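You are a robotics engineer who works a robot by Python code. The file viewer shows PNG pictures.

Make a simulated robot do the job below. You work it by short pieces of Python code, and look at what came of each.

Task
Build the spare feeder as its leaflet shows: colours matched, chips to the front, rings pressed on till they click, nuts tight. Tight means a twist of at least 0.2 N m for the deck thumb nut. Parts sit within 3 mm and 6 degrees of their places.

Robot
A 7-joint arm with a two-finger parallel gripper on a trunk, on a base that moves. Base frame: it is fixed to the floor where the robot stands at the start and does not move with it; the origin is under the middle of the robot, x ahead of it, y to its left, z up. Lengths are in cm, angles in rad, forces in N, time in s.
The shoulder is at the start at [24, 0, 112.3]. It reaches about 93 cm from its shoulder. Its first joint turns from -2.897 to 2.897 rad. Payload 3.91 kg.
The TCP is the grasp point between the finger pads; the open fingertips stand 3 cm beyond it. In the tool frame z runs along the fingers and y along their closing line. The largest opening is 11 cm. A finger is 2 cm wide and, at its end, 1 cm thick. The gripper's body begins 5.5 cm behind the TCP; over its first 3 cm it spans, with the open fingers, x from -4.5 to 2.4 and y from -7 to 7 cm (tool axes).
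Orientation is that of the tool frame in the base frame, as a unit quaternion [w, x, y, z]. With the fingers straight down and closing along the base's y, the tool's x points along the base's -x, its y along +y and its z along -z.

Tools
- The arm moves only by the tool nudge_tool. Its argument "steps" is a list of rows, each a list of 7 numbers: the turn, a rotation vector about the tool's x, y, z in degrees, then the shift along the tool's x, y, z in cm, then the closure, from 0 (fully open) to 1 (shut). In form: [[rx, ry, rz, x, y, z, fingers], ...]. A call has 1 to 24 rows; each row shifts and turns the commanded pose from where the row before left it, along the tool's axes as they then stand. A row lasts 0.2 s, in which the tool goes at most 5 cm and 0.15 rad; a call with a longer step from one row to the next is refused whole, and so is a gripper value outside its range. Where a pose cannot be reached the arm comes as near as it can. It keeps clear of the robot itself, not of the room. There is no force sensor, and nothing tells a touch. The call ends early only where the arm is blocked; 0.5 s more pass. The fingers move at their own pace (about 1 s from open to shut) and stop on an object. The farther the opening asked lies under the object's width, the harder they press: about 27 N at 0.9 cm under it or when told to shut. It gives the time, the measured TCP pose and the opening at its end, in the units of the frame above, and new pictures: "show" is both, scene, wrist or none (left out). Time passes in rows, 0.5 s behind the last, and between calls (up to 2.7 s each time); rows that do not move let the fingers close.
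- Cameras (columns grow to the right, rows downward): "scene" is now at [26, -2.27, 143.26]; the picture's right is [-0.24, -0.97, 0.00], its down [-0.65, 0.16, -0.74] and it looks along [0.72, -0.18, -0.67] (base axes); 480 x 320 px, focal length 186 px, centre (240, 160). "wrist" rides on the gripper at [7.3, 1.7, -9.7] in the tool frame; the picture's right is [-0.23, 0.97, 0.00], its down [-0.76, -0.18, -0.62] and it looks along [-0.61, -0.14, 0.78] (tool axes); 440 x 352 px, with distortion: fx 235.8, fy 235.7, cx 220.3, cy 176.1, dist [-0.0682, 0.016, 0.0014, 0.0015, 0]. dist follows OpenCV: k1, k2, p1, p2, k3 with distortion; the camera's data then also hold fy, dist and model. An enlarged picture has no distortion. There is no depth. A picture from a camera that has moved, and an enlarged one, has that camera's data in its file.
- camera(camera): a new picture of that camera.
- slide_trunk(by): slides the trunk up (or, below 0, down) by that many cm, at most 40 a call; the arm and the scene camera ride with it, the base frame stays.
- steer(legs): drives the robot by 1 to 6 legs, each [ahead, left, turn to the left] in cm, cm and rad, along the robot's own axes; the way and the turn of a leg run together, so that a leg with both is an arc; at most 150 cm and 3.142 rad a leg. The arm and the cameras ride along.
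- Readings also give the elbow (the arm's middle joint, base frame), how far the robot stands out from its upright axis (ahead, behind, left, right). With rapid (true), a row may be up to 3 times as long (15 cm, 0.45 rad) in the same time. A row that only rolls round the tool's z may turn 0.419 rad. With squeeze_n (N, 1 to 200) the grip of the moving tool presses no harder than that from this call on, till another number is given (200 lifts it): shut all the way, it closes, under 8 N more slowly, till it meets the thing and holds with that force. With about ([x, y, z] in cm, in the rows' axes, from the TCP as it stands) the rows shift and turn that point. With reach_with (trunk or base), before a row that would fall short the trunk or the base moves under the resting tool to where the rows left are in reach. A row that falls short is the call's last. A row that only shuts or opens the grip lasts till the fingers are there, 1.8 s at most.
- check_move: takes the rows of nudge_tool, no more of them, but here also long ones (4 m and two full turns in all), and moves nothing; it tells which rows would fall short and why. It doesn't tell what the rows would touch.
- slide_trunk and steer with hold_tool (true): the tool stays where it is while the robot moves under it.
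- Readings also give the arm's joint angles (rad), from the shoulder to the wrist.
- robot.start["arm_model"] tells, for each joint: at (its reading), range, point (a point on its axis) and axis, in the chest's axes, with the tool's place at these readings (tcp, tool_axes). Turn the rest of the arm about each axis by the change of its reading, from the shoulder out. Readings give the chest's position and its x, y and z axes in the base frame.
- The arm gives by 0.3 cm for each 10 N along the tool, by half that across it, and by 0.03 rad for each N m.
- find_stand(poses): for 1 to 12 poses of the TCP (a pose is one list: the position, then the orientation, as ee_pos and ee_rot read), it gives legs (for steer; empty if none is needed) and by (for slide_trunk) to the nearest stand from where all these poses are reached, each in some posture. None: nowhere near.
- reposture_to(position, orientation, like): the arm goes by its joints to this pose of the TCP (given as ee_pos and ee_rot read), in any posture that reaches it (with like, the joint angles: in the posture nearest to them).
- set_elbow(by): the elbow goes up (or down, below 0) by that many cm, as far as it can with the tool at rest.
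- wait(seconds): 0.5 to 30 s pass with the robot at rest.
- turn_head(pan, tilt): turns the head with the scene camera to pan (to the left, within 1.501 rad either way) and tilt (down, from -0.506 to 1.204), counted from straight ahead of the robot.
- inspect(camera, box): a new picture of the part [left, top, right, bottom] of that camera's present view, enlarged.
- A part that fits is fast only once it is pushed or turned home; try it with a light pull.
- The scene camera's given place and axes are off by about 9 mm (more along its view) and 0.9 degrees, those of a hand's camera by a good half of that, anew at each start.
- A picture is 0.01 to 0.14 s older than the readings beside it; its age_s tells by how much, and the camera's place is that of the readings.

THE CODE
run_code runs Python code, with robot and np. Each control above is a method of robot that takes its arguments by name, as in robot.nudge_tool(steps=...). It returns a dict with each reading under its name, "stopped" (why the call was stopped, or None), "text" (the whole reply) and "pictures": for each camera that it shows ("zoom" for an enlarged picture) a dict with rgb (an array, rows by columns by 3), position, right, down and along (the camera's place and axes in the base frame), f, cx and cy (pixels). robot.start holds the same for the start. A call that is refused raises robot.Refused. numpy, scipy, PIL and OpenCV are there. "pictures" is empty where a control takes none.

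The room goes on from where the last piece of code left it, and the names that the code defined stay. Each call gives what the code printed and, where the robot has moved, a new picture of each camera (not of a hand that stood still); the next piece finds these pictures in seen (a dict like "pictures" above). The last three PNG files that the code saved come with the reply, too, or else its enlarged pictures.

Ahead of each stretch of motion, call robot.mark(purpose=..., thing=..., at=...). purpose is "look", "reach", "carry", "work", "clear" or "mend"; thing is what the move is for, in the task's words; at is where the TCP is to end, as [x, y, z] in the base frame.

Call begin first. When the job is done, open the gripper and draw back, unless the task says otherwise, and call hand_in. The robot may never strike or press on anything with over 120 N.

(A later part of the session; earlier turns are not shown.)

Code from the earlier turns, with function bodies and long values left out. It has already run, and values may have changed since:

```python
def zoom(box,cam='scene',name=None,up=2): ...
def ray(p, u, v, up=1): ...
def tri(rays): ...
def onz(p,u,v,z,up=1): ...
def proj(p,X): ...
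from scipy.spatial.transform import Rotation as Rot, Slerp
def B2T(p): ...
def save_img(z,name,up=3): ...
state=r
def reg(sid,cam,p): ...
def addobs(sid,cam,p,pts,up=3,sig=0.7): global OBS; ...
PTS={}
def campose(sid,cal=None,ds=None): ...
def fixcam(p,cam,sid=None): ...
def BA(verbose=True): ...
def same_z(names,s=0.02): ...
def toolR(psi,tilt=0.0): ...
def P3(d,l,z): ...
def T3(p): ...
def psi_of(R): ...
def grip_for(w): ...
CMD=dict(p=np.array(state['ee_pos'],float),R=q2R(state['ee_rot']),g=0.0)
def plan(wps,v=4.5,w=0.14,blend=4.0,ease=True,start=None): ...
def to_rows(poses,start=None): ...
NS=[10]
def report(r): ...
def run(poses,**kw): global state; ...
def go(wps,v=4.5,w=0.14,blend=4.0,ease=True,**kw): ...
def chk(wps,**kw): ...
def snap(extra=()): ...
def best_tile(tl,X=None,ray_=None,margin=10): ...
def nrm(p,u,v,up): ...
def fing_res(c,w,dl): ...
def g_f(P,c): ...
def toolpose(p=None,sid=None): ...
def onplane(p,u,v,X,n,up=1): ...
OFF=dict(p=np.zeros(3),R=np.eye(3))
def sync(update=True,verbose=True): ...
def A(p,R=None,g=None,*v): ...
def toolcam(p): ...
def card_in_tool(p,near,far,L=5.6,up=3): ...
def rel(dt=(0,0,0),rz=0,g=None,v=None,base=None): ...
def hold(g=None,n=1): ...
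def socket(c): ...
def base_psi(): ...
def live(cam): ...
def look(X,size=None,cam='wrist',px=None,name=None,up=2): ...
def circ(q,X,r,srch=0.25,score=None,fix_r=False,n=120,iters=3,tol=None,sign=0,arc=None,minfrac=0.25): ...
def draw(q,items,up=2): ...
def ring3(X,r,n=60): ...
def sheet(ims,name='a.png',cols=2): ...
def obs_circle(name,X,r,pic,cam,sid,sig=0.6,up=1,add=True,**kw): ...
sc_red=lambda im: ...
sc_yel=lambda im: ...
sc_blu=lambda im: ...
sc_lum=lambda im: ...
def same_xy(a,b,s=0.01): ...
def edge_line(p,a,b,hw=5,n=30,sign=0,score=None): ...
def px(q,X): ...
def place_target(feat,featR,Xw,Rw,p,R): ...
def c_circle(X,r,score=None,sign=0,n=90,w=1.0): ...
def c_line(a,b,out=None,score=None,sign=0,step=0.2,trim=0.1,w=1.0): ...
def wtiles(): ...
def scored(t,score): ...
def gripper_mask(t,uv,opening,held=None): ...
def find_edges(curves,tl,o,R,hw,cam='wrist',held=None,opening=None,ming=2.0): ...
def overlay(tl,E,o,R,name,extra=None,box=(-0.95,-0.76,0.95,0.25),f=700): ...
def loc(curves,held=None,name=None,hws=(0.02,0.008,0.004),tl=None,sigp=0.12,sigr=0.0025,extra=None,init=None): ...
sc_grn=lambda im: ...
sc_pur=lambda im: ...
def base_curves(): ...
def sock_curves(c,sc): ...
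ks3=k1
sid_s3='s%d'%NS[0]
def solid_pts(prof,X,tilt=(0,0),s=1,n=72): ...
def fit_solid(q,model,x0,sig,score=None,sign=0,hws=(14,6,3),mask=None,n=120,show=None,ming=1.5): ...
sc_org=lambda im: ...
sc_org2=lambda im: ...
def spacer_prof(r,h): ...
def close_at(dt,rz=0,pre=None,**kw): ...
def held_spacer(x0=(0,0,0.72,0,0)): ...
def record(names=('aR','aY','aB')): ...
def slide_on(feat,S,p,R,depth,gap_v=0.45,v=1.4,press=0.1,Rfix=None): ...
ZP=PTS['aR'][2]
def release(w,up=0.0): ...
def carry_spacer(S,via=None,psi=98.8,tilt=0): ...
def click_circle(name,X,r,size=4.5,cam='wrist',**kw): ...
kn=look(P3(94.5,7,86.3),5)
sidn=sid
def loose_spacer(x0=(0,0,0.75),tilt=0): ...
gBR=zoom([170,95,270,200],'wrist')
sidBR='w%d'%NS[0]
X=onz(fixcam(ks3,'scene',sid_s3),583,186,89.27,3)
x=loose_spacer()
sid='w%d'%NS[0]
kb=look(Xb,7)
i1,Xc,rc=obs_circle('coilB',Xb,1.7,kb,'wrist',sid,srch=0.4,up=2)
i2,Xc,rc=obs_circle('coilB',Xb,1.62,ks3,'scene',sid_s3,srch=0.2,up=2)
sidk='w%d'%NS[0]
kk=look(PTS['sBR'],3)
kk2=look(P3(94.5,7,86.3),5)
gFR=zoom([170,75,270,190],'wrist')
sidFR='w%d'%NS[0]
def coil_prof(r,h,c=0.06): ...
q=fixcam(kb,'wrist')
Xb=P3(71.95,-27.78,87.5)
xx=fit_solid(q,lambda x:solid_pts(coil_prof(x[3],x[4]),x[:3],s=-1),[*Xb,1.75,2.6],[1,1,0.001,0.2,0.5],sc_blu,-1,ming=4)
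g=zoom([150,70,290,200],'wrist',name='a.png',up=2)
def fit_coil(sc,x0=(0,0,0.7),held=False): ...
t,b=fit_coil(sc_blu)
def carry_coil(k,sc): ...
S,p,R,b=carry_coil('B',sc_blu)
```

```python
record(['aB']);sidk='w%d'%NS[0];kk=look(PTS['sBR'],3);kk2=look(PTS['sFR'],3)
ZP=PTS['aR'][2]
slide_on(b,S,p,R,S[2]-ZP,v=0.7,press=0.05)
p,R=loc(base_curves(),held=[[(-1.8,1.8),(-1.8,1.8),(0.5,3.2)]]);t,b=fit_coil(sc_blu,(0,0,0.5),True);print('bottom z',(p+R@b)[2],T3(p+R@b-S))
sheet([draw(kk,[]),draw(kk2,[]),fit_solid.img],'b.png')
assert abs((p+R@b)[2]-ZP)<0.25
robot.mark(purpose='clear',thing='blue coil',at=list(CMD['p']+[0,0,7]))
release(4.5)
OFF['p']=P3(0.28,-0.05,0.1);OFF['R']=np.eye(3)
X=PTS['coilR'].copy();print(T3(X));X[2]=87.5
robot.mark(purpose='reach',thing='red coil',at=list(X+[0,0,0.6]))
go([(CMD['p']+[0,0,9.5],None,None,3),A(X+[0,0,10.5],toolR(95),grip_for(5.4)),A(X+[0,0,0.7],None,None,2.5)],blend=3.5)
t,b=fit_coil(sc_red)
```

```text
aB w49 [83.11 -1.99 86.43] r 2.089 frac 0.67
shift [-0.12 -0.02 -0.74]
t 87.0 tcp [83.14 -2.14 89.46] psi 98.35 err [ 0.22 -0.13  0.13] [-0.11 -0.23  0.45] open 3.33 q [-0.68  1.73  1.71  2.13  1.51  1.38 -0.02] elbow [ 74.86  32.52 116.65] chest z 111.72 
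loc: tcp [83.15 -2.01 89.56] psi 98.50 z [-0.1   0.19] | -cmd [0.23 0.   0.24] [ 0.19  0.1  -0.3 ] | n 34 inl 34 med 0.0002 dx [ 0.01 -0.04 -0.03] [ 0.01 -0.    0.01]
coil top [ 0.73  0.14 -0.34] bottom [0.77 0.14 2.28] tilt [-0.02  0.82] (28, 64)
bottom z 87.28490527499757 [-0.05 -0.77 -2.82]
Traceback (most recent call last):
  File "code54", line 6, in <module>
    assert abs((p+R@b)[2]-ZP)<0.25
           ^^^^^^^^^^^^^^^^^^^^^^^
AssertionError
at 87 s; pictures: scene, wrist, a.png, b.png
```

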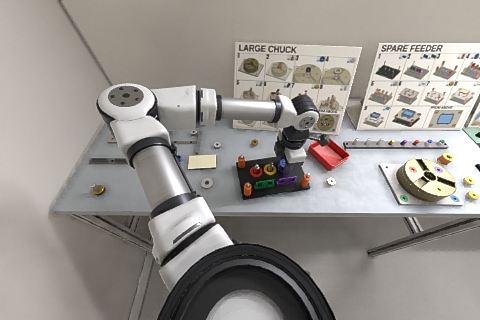

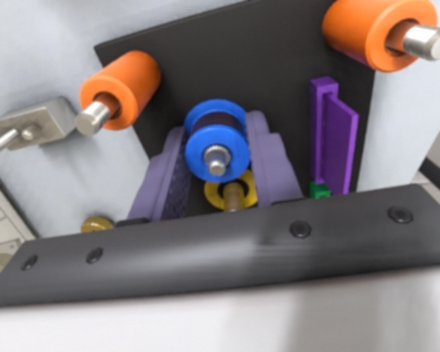

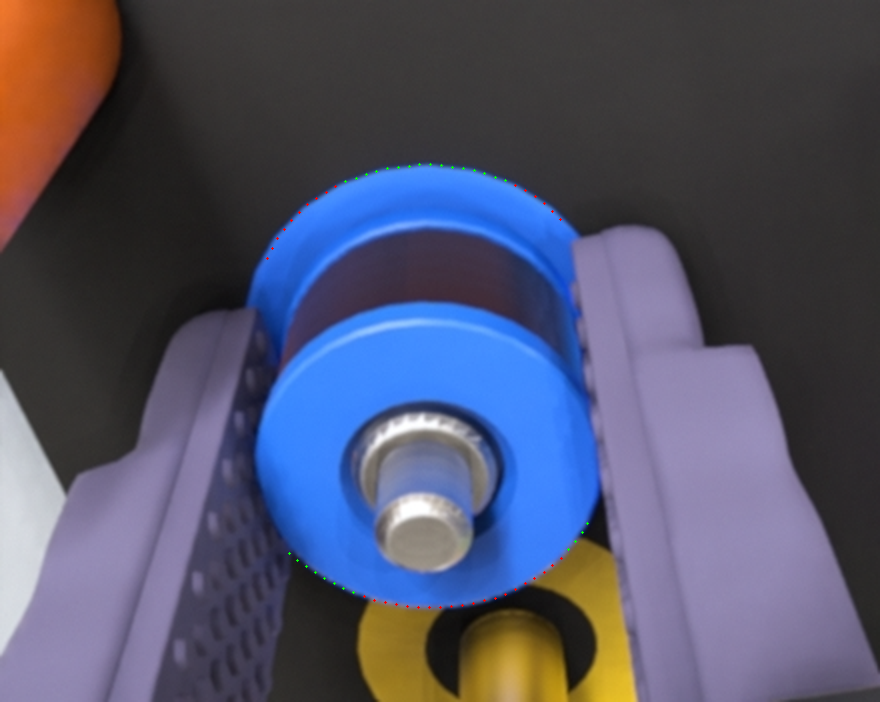

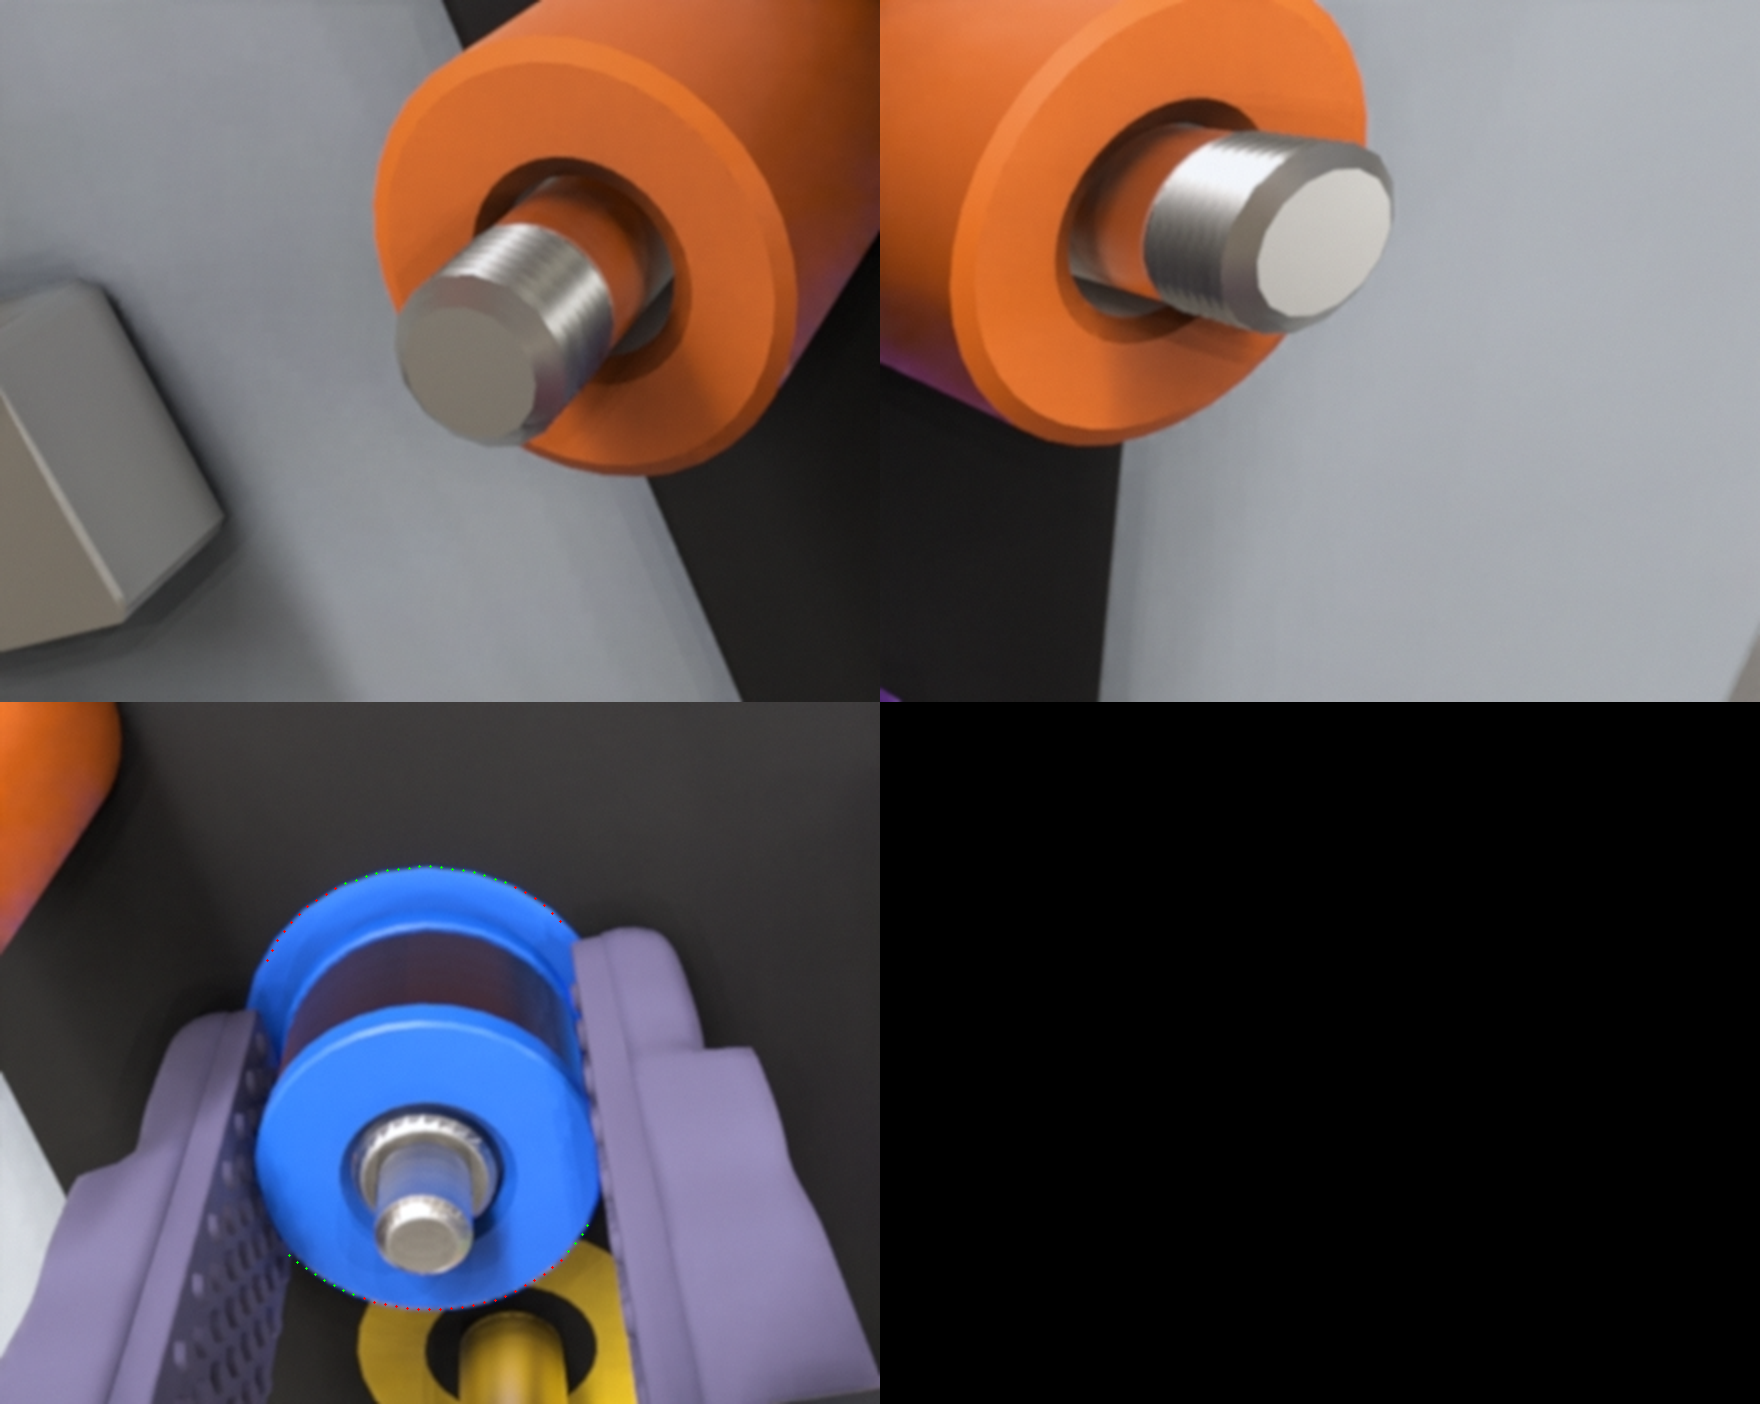

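```python
addobs(sidk,'wrist',kk,dict(sBR=(468,371)),up=2);addobs(sidk,'wrist',kk2,dict(sFR=(1323-880,242)),up=2)
g=zoom([185,125,259,184],'wrist',name='b.png',up=2);gpost=g;p_post,R_post=p,R
robot.mark(purpose='clear',thing='blue coil',at=list(CMD['p']+[0,0,7]))
release(4.5)
OFF['p']=P3(0.28,-0.05,0.1);OFF['R']=np.eye(3)
X=PTS['coilR'].copy();print(T3(X));X[2]=87.5
robot.mark(purpose='reach',thing='red coil',at=list(X+[0,0,0.6]))
go([(CMD['p']+[0,0,9.5],None,None,3),A(X+[0,0,10.5],toolR(95),grip_for(5.4)),A(X+[0,0,0.7],None,None,2.5)],blend=3.5)
t,b=fit_coil(sc_red)
```

```text
t 87.8 tcp [83.07 -2.05 89.45] psi 98.84 err [ 0.15 -0.04  0.12] [-0.09 -0.07 -0.04] open 4.44 q [-0.68  1.72  1.71  2.14  1.51  1.38 -0.02] elbow [ 74.99  32.41 116.63] chest z 111.7 
[79.04 38.08 87.69]
t 91.8 tcp [78.95 38.08 88.29] psi 95.01 err [ 0.19 -0.04  0.19] [-0.23  0.11 -0.01] open 5.36 q [-1.68  1.59  1.66  2.08  1.6   1.48  1.08] elbow [ 44.58  49.07 111.89] chest z 111.71 
coil top [ 0.04 -0.13  0.66] bottom [ 0.04 -0.13  3.28] tilt [0.11 0.02] (108, 120)
at 92 s; pictures: scene, wrist, b.png, a.png
```

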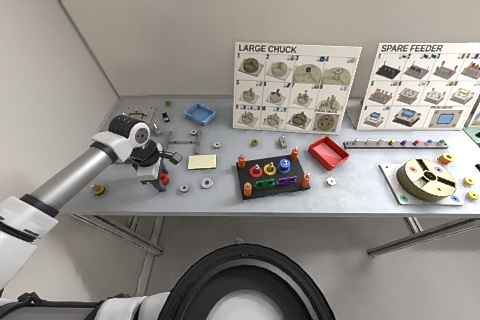

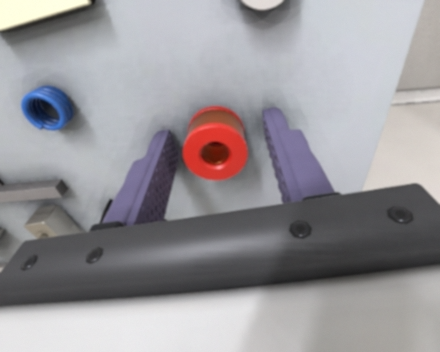

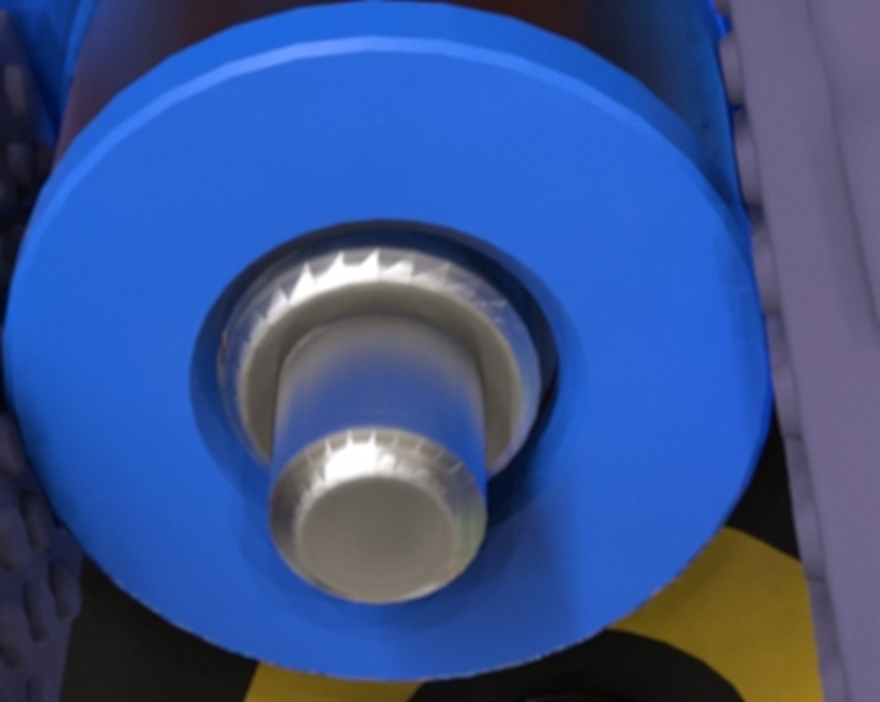

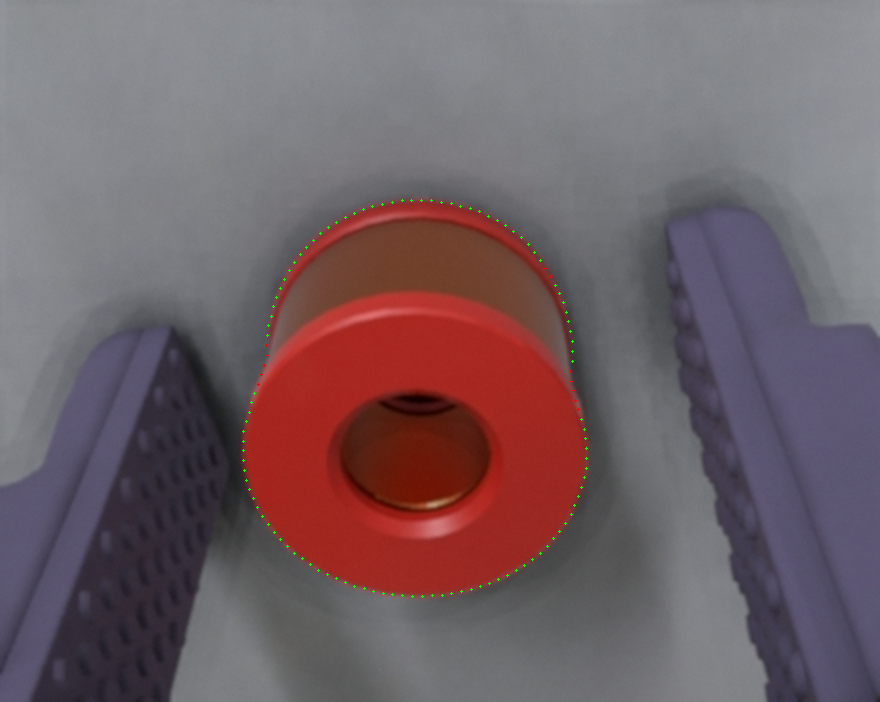

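```python
ky=look(P3(84,-60,87),18,'scene',name='c.png',up=3);sid_y='s%d'%NS[0];reg(sid_y,'scene',ky)
close_at((t[0],t[1],b[2]-3.2),pre=4.2)
assert 3.0<state['opening']<3.5
S,p,R,b=carry_coil('R',sc_red)
```

```text
t 92.9 tcp [79.11 38.04 88.12] psi 95.01 err [ 0.22 -0.07  0.1 ] [-0.23  0.11 -0.01] open 3.34 q [-1.68  1.59  1.67  2.08  1.6   1.48  1.08] elbow [ 44.71  49.26 112.08] chest z 111.71 
t 95.9 tcp [81.79  7.39 93.77] psi 98.68 err [ 0.23 -0.09 -0.  ] [-0.34 -0.13  0.12] open 3.34 q [-0.99  1.75  1.6   2.26  1.45  1.44  0.16] elbow [ 67.63  40.45 118.81] chest z 112.47 
loc: tcp [81.76  7.45 93.9 ] psi 98.55 z [-0.31  0.15] | -cmd [ 0.2  -0.02  0.12] [ 0.15  0.32 -0.25] | n 129 inl 120 med 0.0006 dx [-0.02  0.12 -0.11] [-0.02 -0.01 -0.03]
coil top [ 0.01 -0.01  0.53] bottom [-0.01 -0.01  3.15] tilt [-0.02 -0.26] (59, 62)
post in tool [0.01 0.05 3.8 ]
at 96 s; pictures: scene, wrist, c.png, b.png, a.png
```

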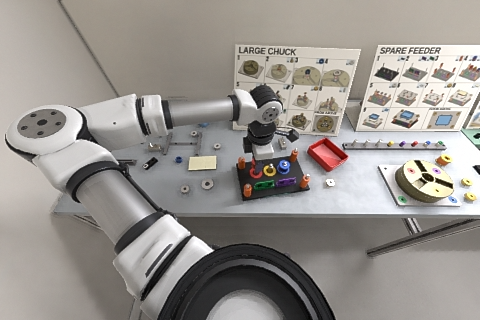

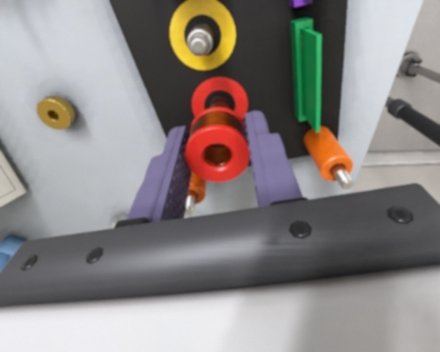

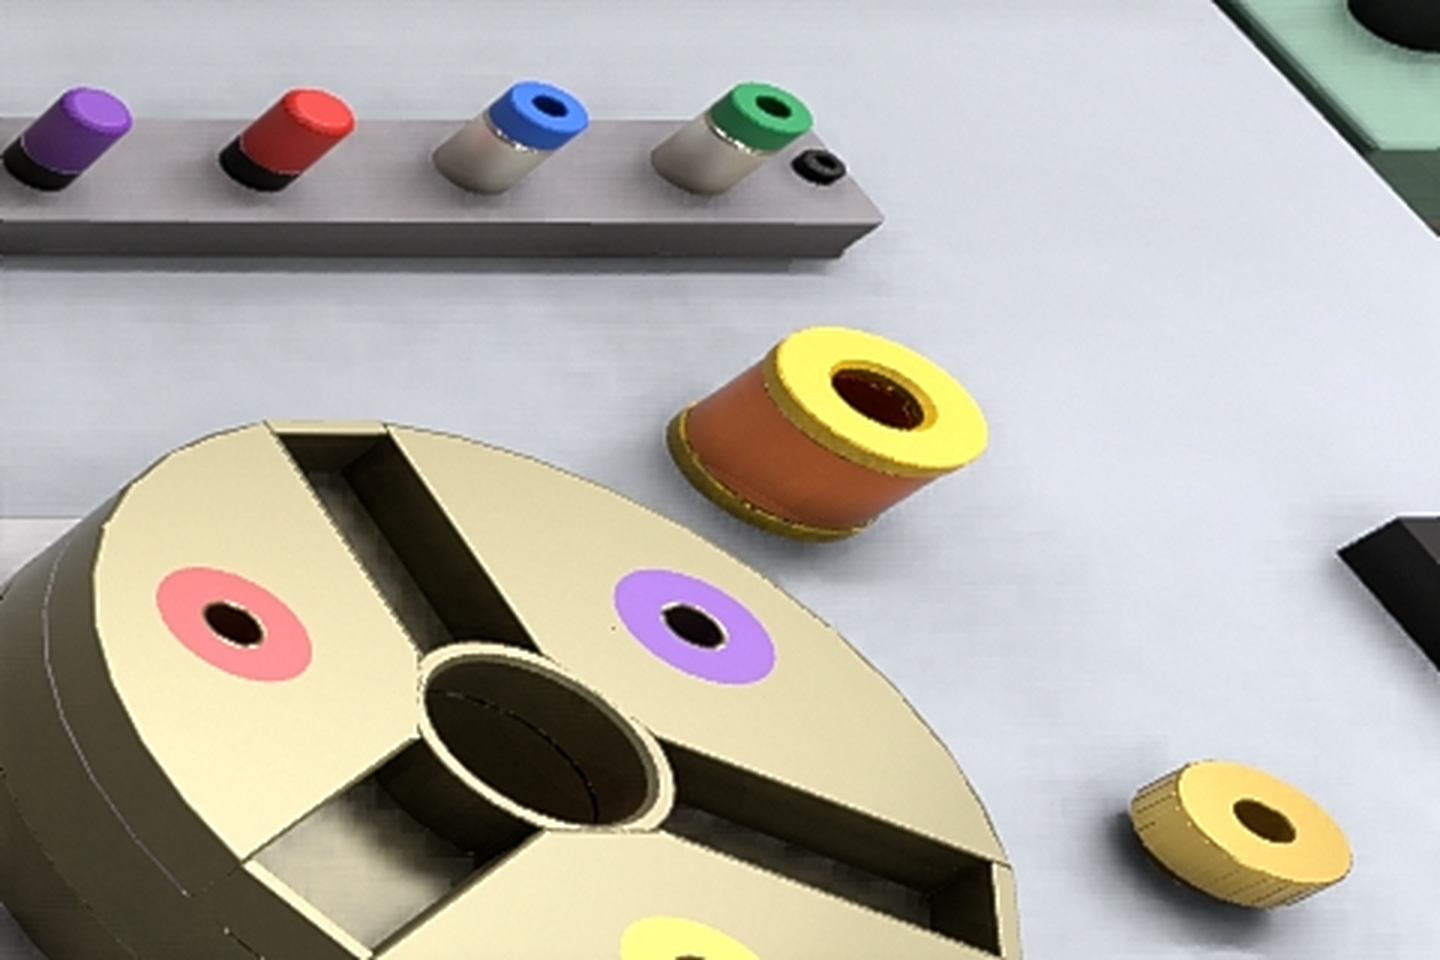

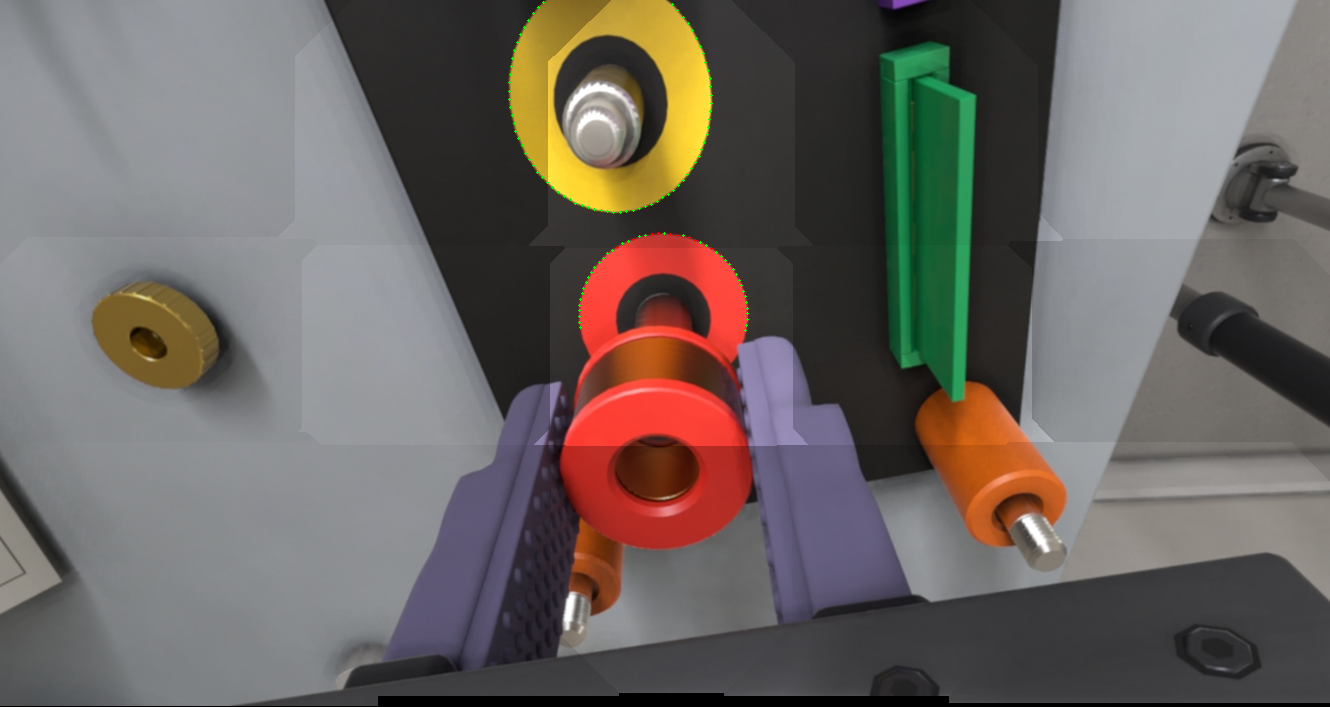

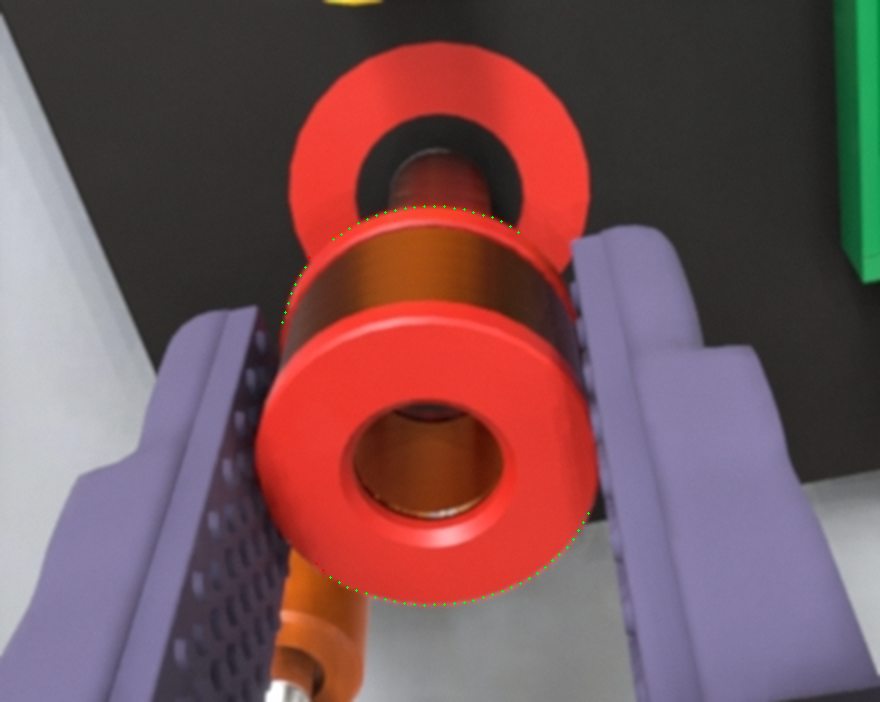

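```python
record(['aY'])
slide_on(b,S,p,R,S[2]-ZP,v=0.7,press=0.05)
p,R=loc(base_curves(),held=[[(-1.8,1.8),(-1.8,1.8),(0.5,3.2)]]);print('bottom z',(p+R@b)[2],T3(p+R@b-S))
g=zoom([150,70,290,200],'wrist',name='a.png',up=2)
assert abs((p+R@b)[2]-ZP)<0.2
qs=fixcam(ky,'scene',sid_y);XY=onz(qs,878,397,87.5,3);ND=onz(qs,1264,821,86.4,3);print('yellow',T3(XY),'nutD',T3(ND),'green pin',T3(onz(qs,770,107,88.8,3)),'rack edge',T3(onz(qs,840,257,84.85,3)))
robot.mark(purpose='clear',thing='red coil',at=list(CMD['p']+[0,0,9]))
release(4.5)
go([(CMD['p']+[0,0,9.5],None,grip_for(4.8),3.5)])
def drive(legs,**kw):
    global state
    old=state;r=robot.steer(legs=legs,**kw);NS[0]+=1;state=r
    # carry the commanded pose along with the chest
    def ch(s):
        a=np.array(s['chest axes']);return np.array(s['chest position'],float),np.arctan2(a[1,0]-a[0,1],a[0,0]+a[1,1])
    (c0,h0),(c1,h1)=ch(old),ch(r)
    if not kw.get('hold_tool'):
        Rz=Rot.from_rotvec([0,0,h1-h0]).as_matrix();c1[2]=c0[2];CMD['p']=c1+Rz@(CMD['p']-c0);CMD['R']=Rz@CMD['R']
    print('base',B2T(r['robot x, y, heading']),r['robot x, y, heading'][2],'shoulder',B2T(c1+10*np.array([np.cos(h1),np.sin(h1),0])));report(r);return r
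robot.mark(purpose='reach',thing='yellow coil',at=list(XY+[0,0,0.6]))
r=drive([[6,-18,0]])
sync()
```

```text
aY w54 [82.38  2.66 86.44] r 2.087 frac 0.87
shift [-0.06 -0.02 -0.65]
t 97.9 tcp [81.7   7.31 89.48] psi 98.68 err [ 0.21 -0.15  0.06] [-0.25 -0.06  0.12] open 3.34 q [-0.97  1.7   1.71  2.26  1.55  1.38  0.14] elbow [ 68.08  40.32 116.47] chest z 112.47 
loc: tcp [81.67  7.47 89.71] psi 98.68 z [-0.21 -0.04] | -cmd [0.18 0.01 0.28] [-0.04  0.21 -0.12] | n 102 inl 85 med 0.0005 dx [ 0.08  0.05 -0.22] [0.02 0.01 0.  ]
bottom z 86.55296179686616 [-0.02  0.03 -3.54]
yellow [ 85.79 -59.58  87.5 ] nutD [ 77.04 -61.7   86.4 ] green pin [ 92.06 -60.44  88.8 ] rack edge [ 91.32 -64.9   84.85]
t 98.7 tcp [81.53  7.38 89.45] psi 98.68 err [ 0.04 -0.07  0.03] [-0.25 -0.06  0.12] open 4.56 q [-0.97  1.7   1.71  2.26  1.55  1.38  0.14] elbow [ 68.14  40.15 116.75] chest z 112.47 
t 100.0 tcp [81.51  7.59 99.13] psi 98.77 err [0.02 0.13 0.21] [-0.16  0.02  0.03] open 5.01 q [-1.01  1.81  1.47  2.25  1.32  1.49  0.18] elbow [ 66.6   40.49 121.51] chest z 112.47 
base [26.98 -4.9 ] -0.368 shoulder [48.58  1.78]
t 102.3 tcp [ 87.5  -10.28  99.05] psi 98.77 err [-0.03 -0.12  0.13] [-0.16  0.02  0.03] open 4.73 q [-1.01  1.81  1.47  2.25  1.32  1.49  0.18] elbow [ 72.38  22.99 121.38] chest z 112.48 
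cam-tcp [ 87.46 -10.11  99.07] psi 98.91 zaxis(deg) [-0.11 -0.22] | minus cmd [-0.08  0.05  0.15] [-0.22  0.11  0.11]
at 102 s; pictures: scene, wrist, a.png
```

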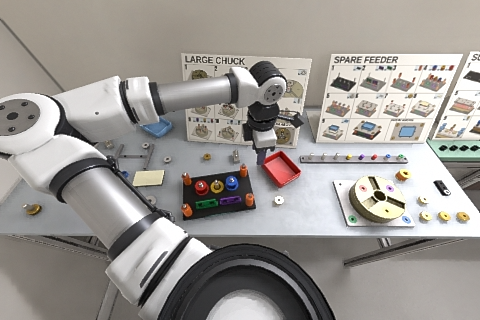

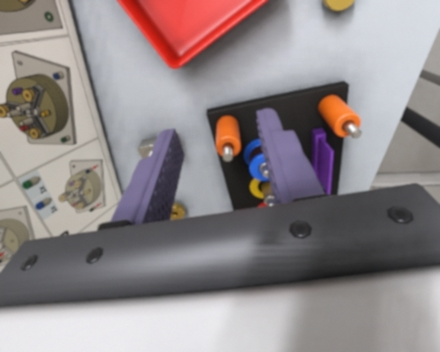

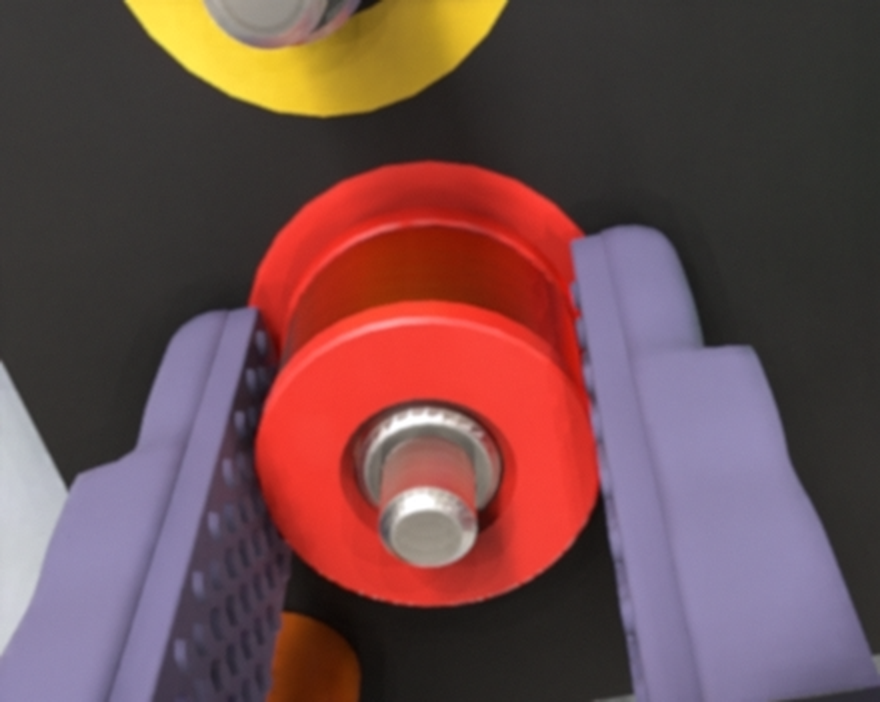

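```python
def drive(legs,**kw):
    global state
    old=state;r=robot.steer(legs=legs,**kw);NS[0]+=1;state=r
    def ch(s):
        a=np.array(s['chest axes']);return np.array(s['chest position'],float),np.arctan2(a[0,1]-a[1,0],a[0,0]+a[1,1])
    (c0,h0),(c1,h1)=ch(old),ch(r)
    if not kw.get('hold_tool'):
        Rz=Rot.from_rotvec([0,0,h1-h0]).as_matrix();c1[2]=c0[2];CMD['p']=c1+Rz@(CMD['p']-c0);CMD['R']=Rz@CMD['R']
    print('base',B2T(r['robot x, y, heading']),r['robot x, y, heading'][2],'shoulder',B2T(c1+10*np.array([np.cos(h1),np.sin(h1),0])));report(r);return r
_plan=plan
def plan(wps,v=4.5,w=0.14,blend=4.0,ease=True,start=None):
    ps=_plan(wps,v,w,blend,ease,start);G=[(start or CMD)['g']]+[x[2] for x in wps if x[2] is not None];out=[];k=0
    for p,R,g in ps:   # one step of the fingers per waypoint, early on its leg
        while k+1<len(G) and (abs(G[k+1]-G[k])<1e-9 or (g-G[k])/(G[k+1]-G[k])>0.12):
            k+=1
            if abs(G[k]-G[k-1])>1e-9:break
        out.append((p,R,G[k]))
    return out
ims=[]
for n_ in('sBR','sFR'):
    k=look(PTS[n_],3);q=fixcam(k,'wrist');ims.append(draw(k,[(proj(q,ring3(PTS[n_],0.3,24))[0],(255,0,255))]))
k=look(PTS['aY'],12,'scene');q=fixcam(k,'scene');ims.append(draw(k,[(proj(q,ring3(PTS[n_],0.3,16))[0],(255,0,255)) for n_ in('sBR','sFR','sFL','sBL','tR','tY','tB')]))
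ky2=look(XY,14,'scene');q=fixcam(ky2,'scene');ims.append(draw(ky2,[(proj(q,ring3(XY,1.65,40))[0],(255,0,255))]));sid_y2='s%d'%NS[0]
sheet(ims)
```

```text
at 102 s; pictures: a.png
```

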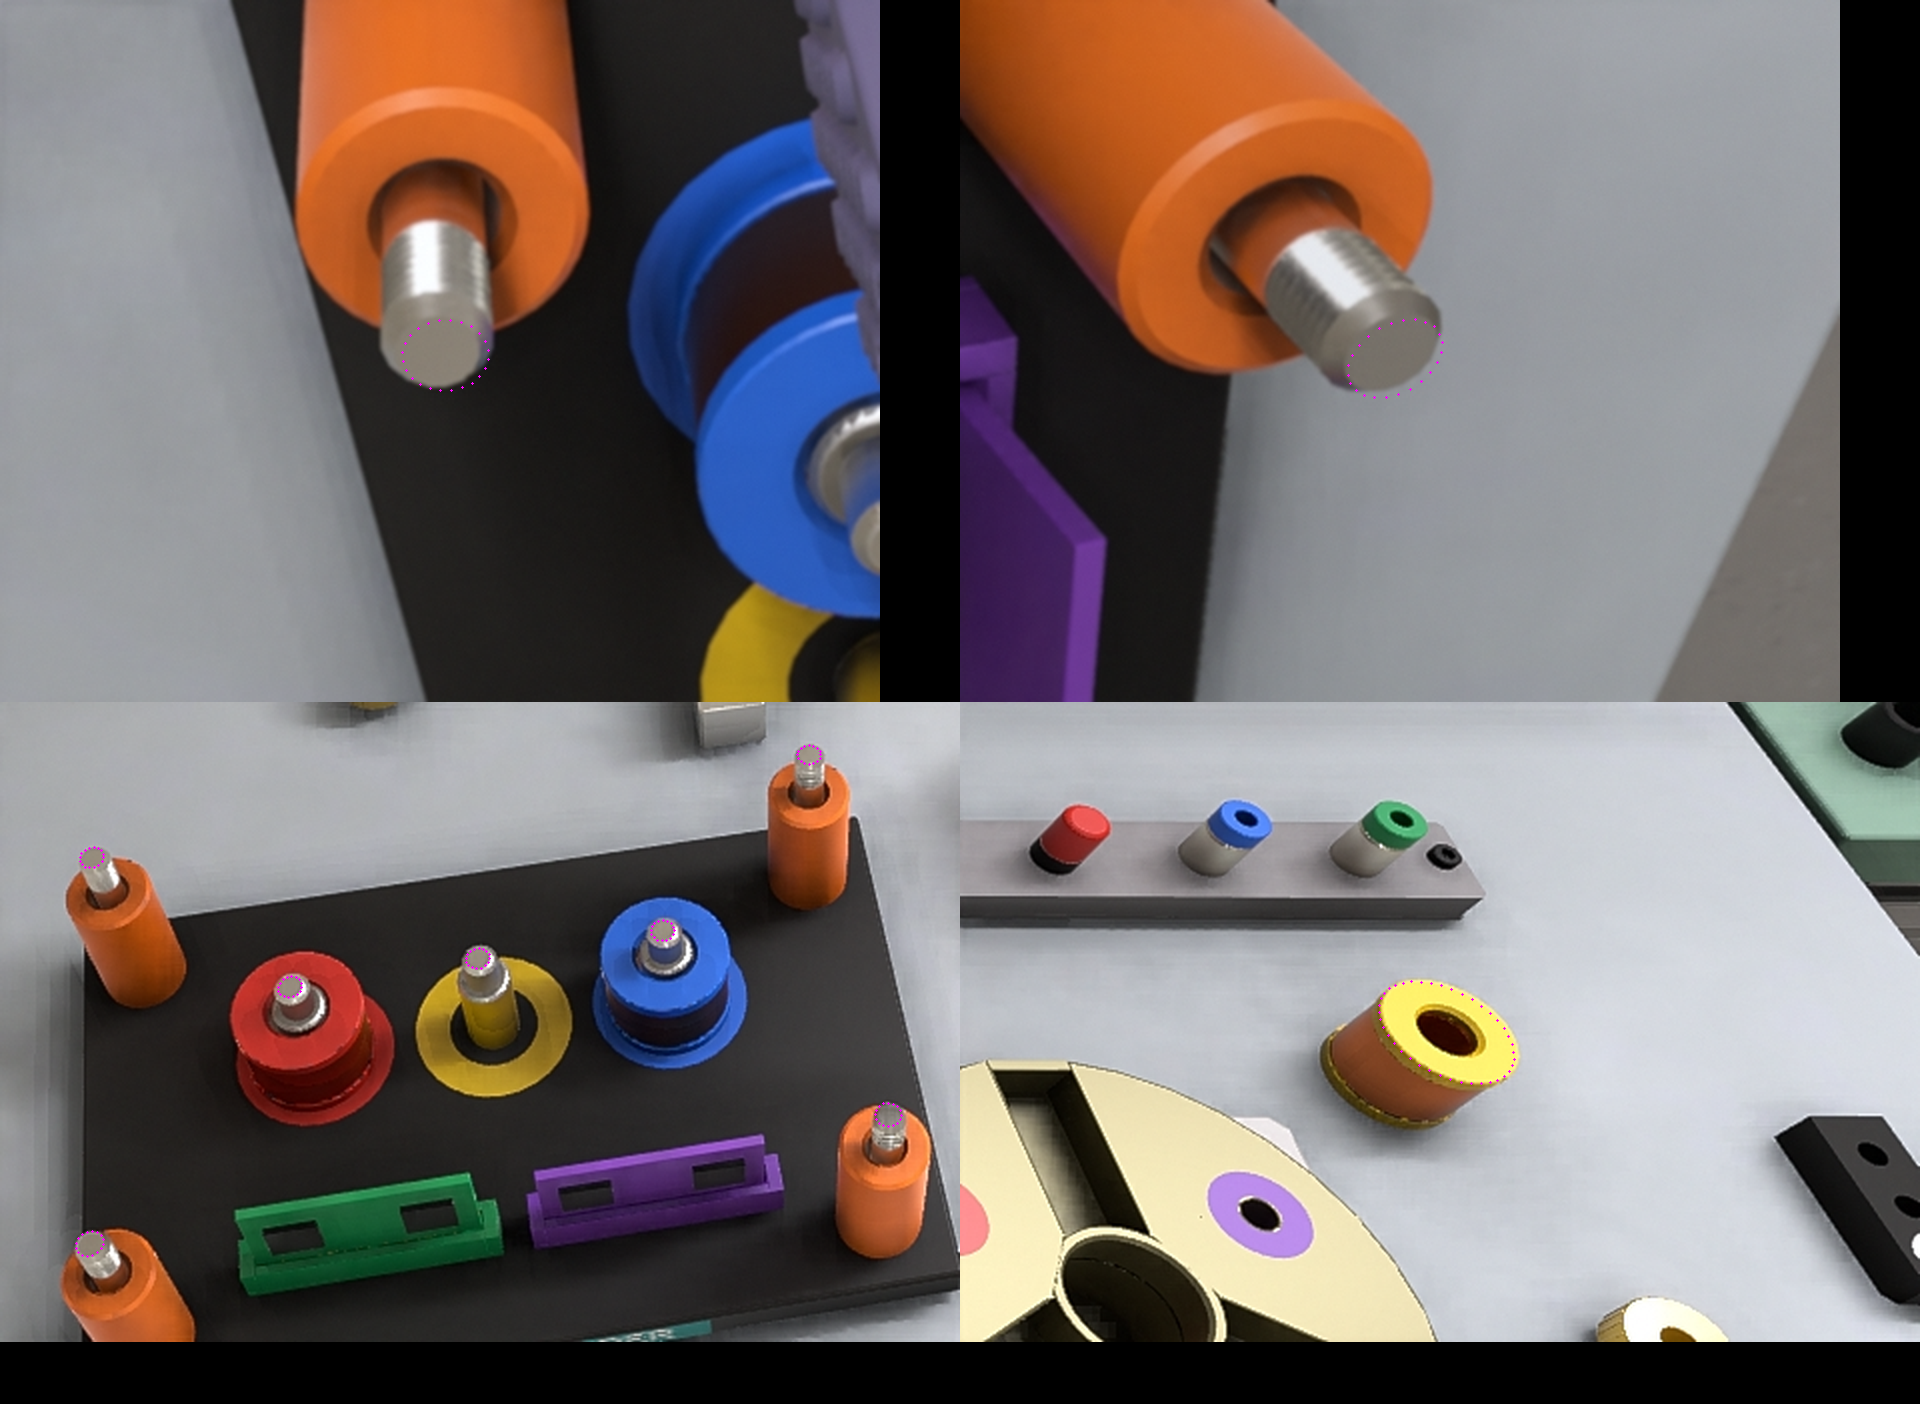

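```python
q1=fixcam(ky,'scene',sid_y);q2=fixcam(ky2,'scene')
print('chuck top',T3(tri([ray(q1,694,626,3),ray(q2,300,512,2)])[0]),'plate corner',T3(onz(q2,322,420,86.0,2)),'pin',T3(tri([ray(q1,770,107,3),ray(q2,442,117,2)])[0]))
OFF['p']=P3(0.1,0,0.1);OFF['R']=np.eye(3)
wps=[A(XY+[0,0,11.5],toolR(95),grip_for(5.3)),A(XY+[0,0,0.7],None,None,2.5)]
chk(wps);go(wps,blend=3.5)
t,b=fit_coil(sc_yel)
```

```text
chuck top [ 79.05 -49.49  90.08] plate corner [ 83.86 -55.09  86.  ] pin [ 92.88 -61.85  87.82]
every row is in reach
t 105.8 tcp [ 85.75 -59.69  88.44] psi 95.33 err [ 0.06 -0.11  0.34] [-0.28  0.37 -0.33] open 5.28 q [ 0.46  1.64  1.78  1.12  1.41  1.4  -0.08] elbow [ 81.86 -24.09 113.98] chest z 112.48 
coil top [-0.   -0.05  1.01] bottom [-0.01 -0.05  3.63] tilt [ 0.03 -0.03] (99, 120)
at 106 s; pictures: scene, wrist, a.png
```

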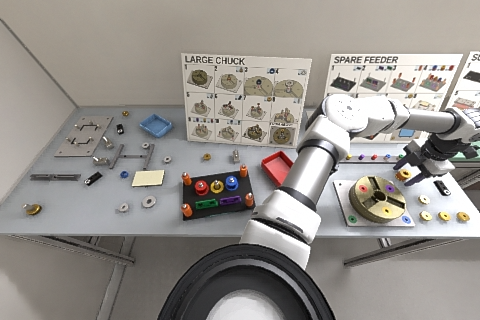

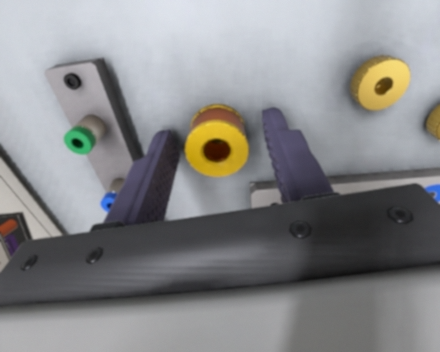

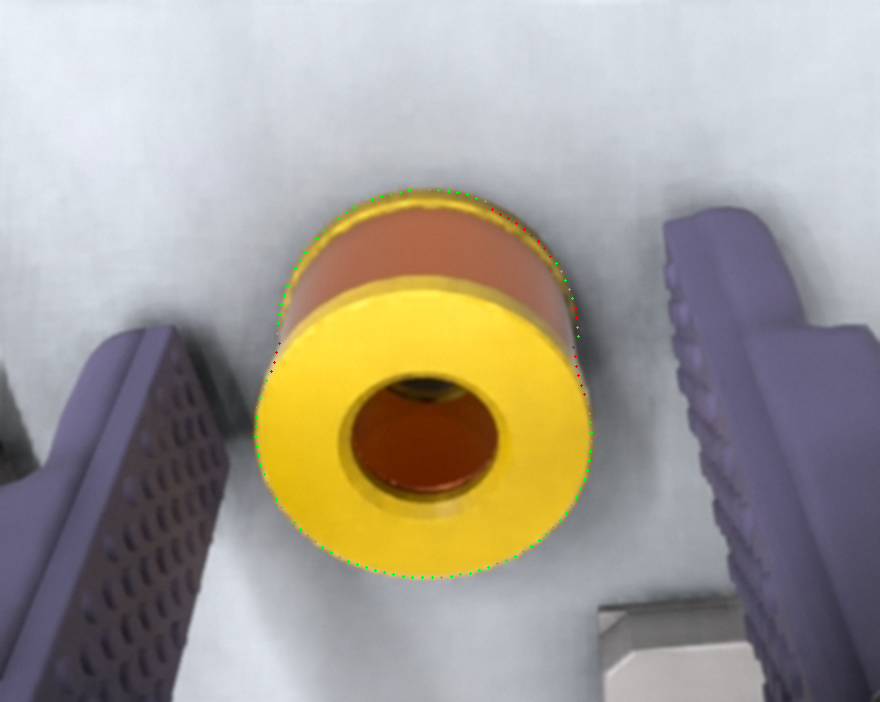

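```python
kd=look(ND,5);sid='w%d'%NS[0]
i1,Xn,rn=obs_circle('nutD',ND,1.45,kd,'wrist',sid,srch=0.4,up=2)
q=fixcam(kd,'wrist');print(circ(q,Xn,0.45,srch=0.15)[:2])
q=fixcam(kn,'wrist',sidn);c,rr,e,fr=circ(q,PTS['nutB'],1.45,srch=0.2);print('nutB',T3(c),rr,circ(q,c,0.45,srch=0.15)[:2])
i2=obs_circle('nutD',ND,1.45,ky,'scene',sid_y,srch=0.2,up=2)[0]
sheet([i1,i2],'c.png')
close_at((t[0],t[1],b[2]-3.22),pre=4.2)
assert 3.0<state['opening']<3.5
S,p,R,b=carry_coil('Y',sc_yel)
```

```text
nutD w59 [ 77.21 -61.78  86.4 ] r 1.248 frac 0.91
(array([ 50.15, -85.22,  86.4 ]), np.float64(0.45816042556468556))
nutB [94.9   7.1  86.41] 1.2949008474732095 (array([ 91.21, -27.16,  86.41]), np.float64(0.4360727932571572))
nutD s52 [ 77.02 -61.7   86.4 ] r 1.260 frac 0.84
t 106.6 tcp [ 85.68 -59.68  88.09] psi 95.33 err [-0.06 -0.1   0.4 ] [-0.25  0.53 -0.33] open 3.33 q [ 0.46  1.64  1.79  1.12  1.41  1.4  -0.08] elbow [ 81.85 -24.15 113.96] chest z 112.48 
t 111.0 tcp [82.1   2.67 93.84] psi 98.93 err [-0.21 -0.07  0.06] [-0.14  0.18 -0.13] open 3.33 q [-1.46  1.71  1.56  2.42  1.47  1.47  0.46] elbow [ 58.76  30.21 117.69] chest z 112.61 
loc: tcp [82.14  2.7  93.99] psi 98.90 z [-0.16 -0.13] | -cmd [-0.16 -0.05  0.21] [-0.13  0.16  0.1 ] | n 107 inl 93 med 0.0004 dx [ 0.04  0.04 -0.04] [-0.01 -0.01  0.04]
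coil top [ 0.08 -0.01  0.59] bottom [ 0.06 -0.01  3.21] tilt [-0.03 -0.4 ] (62, 68)
post in tool [ 0.02 -0.3   3.89]
at 111 s; pictures: scene, wrist, c.png, b.png, a.png
```

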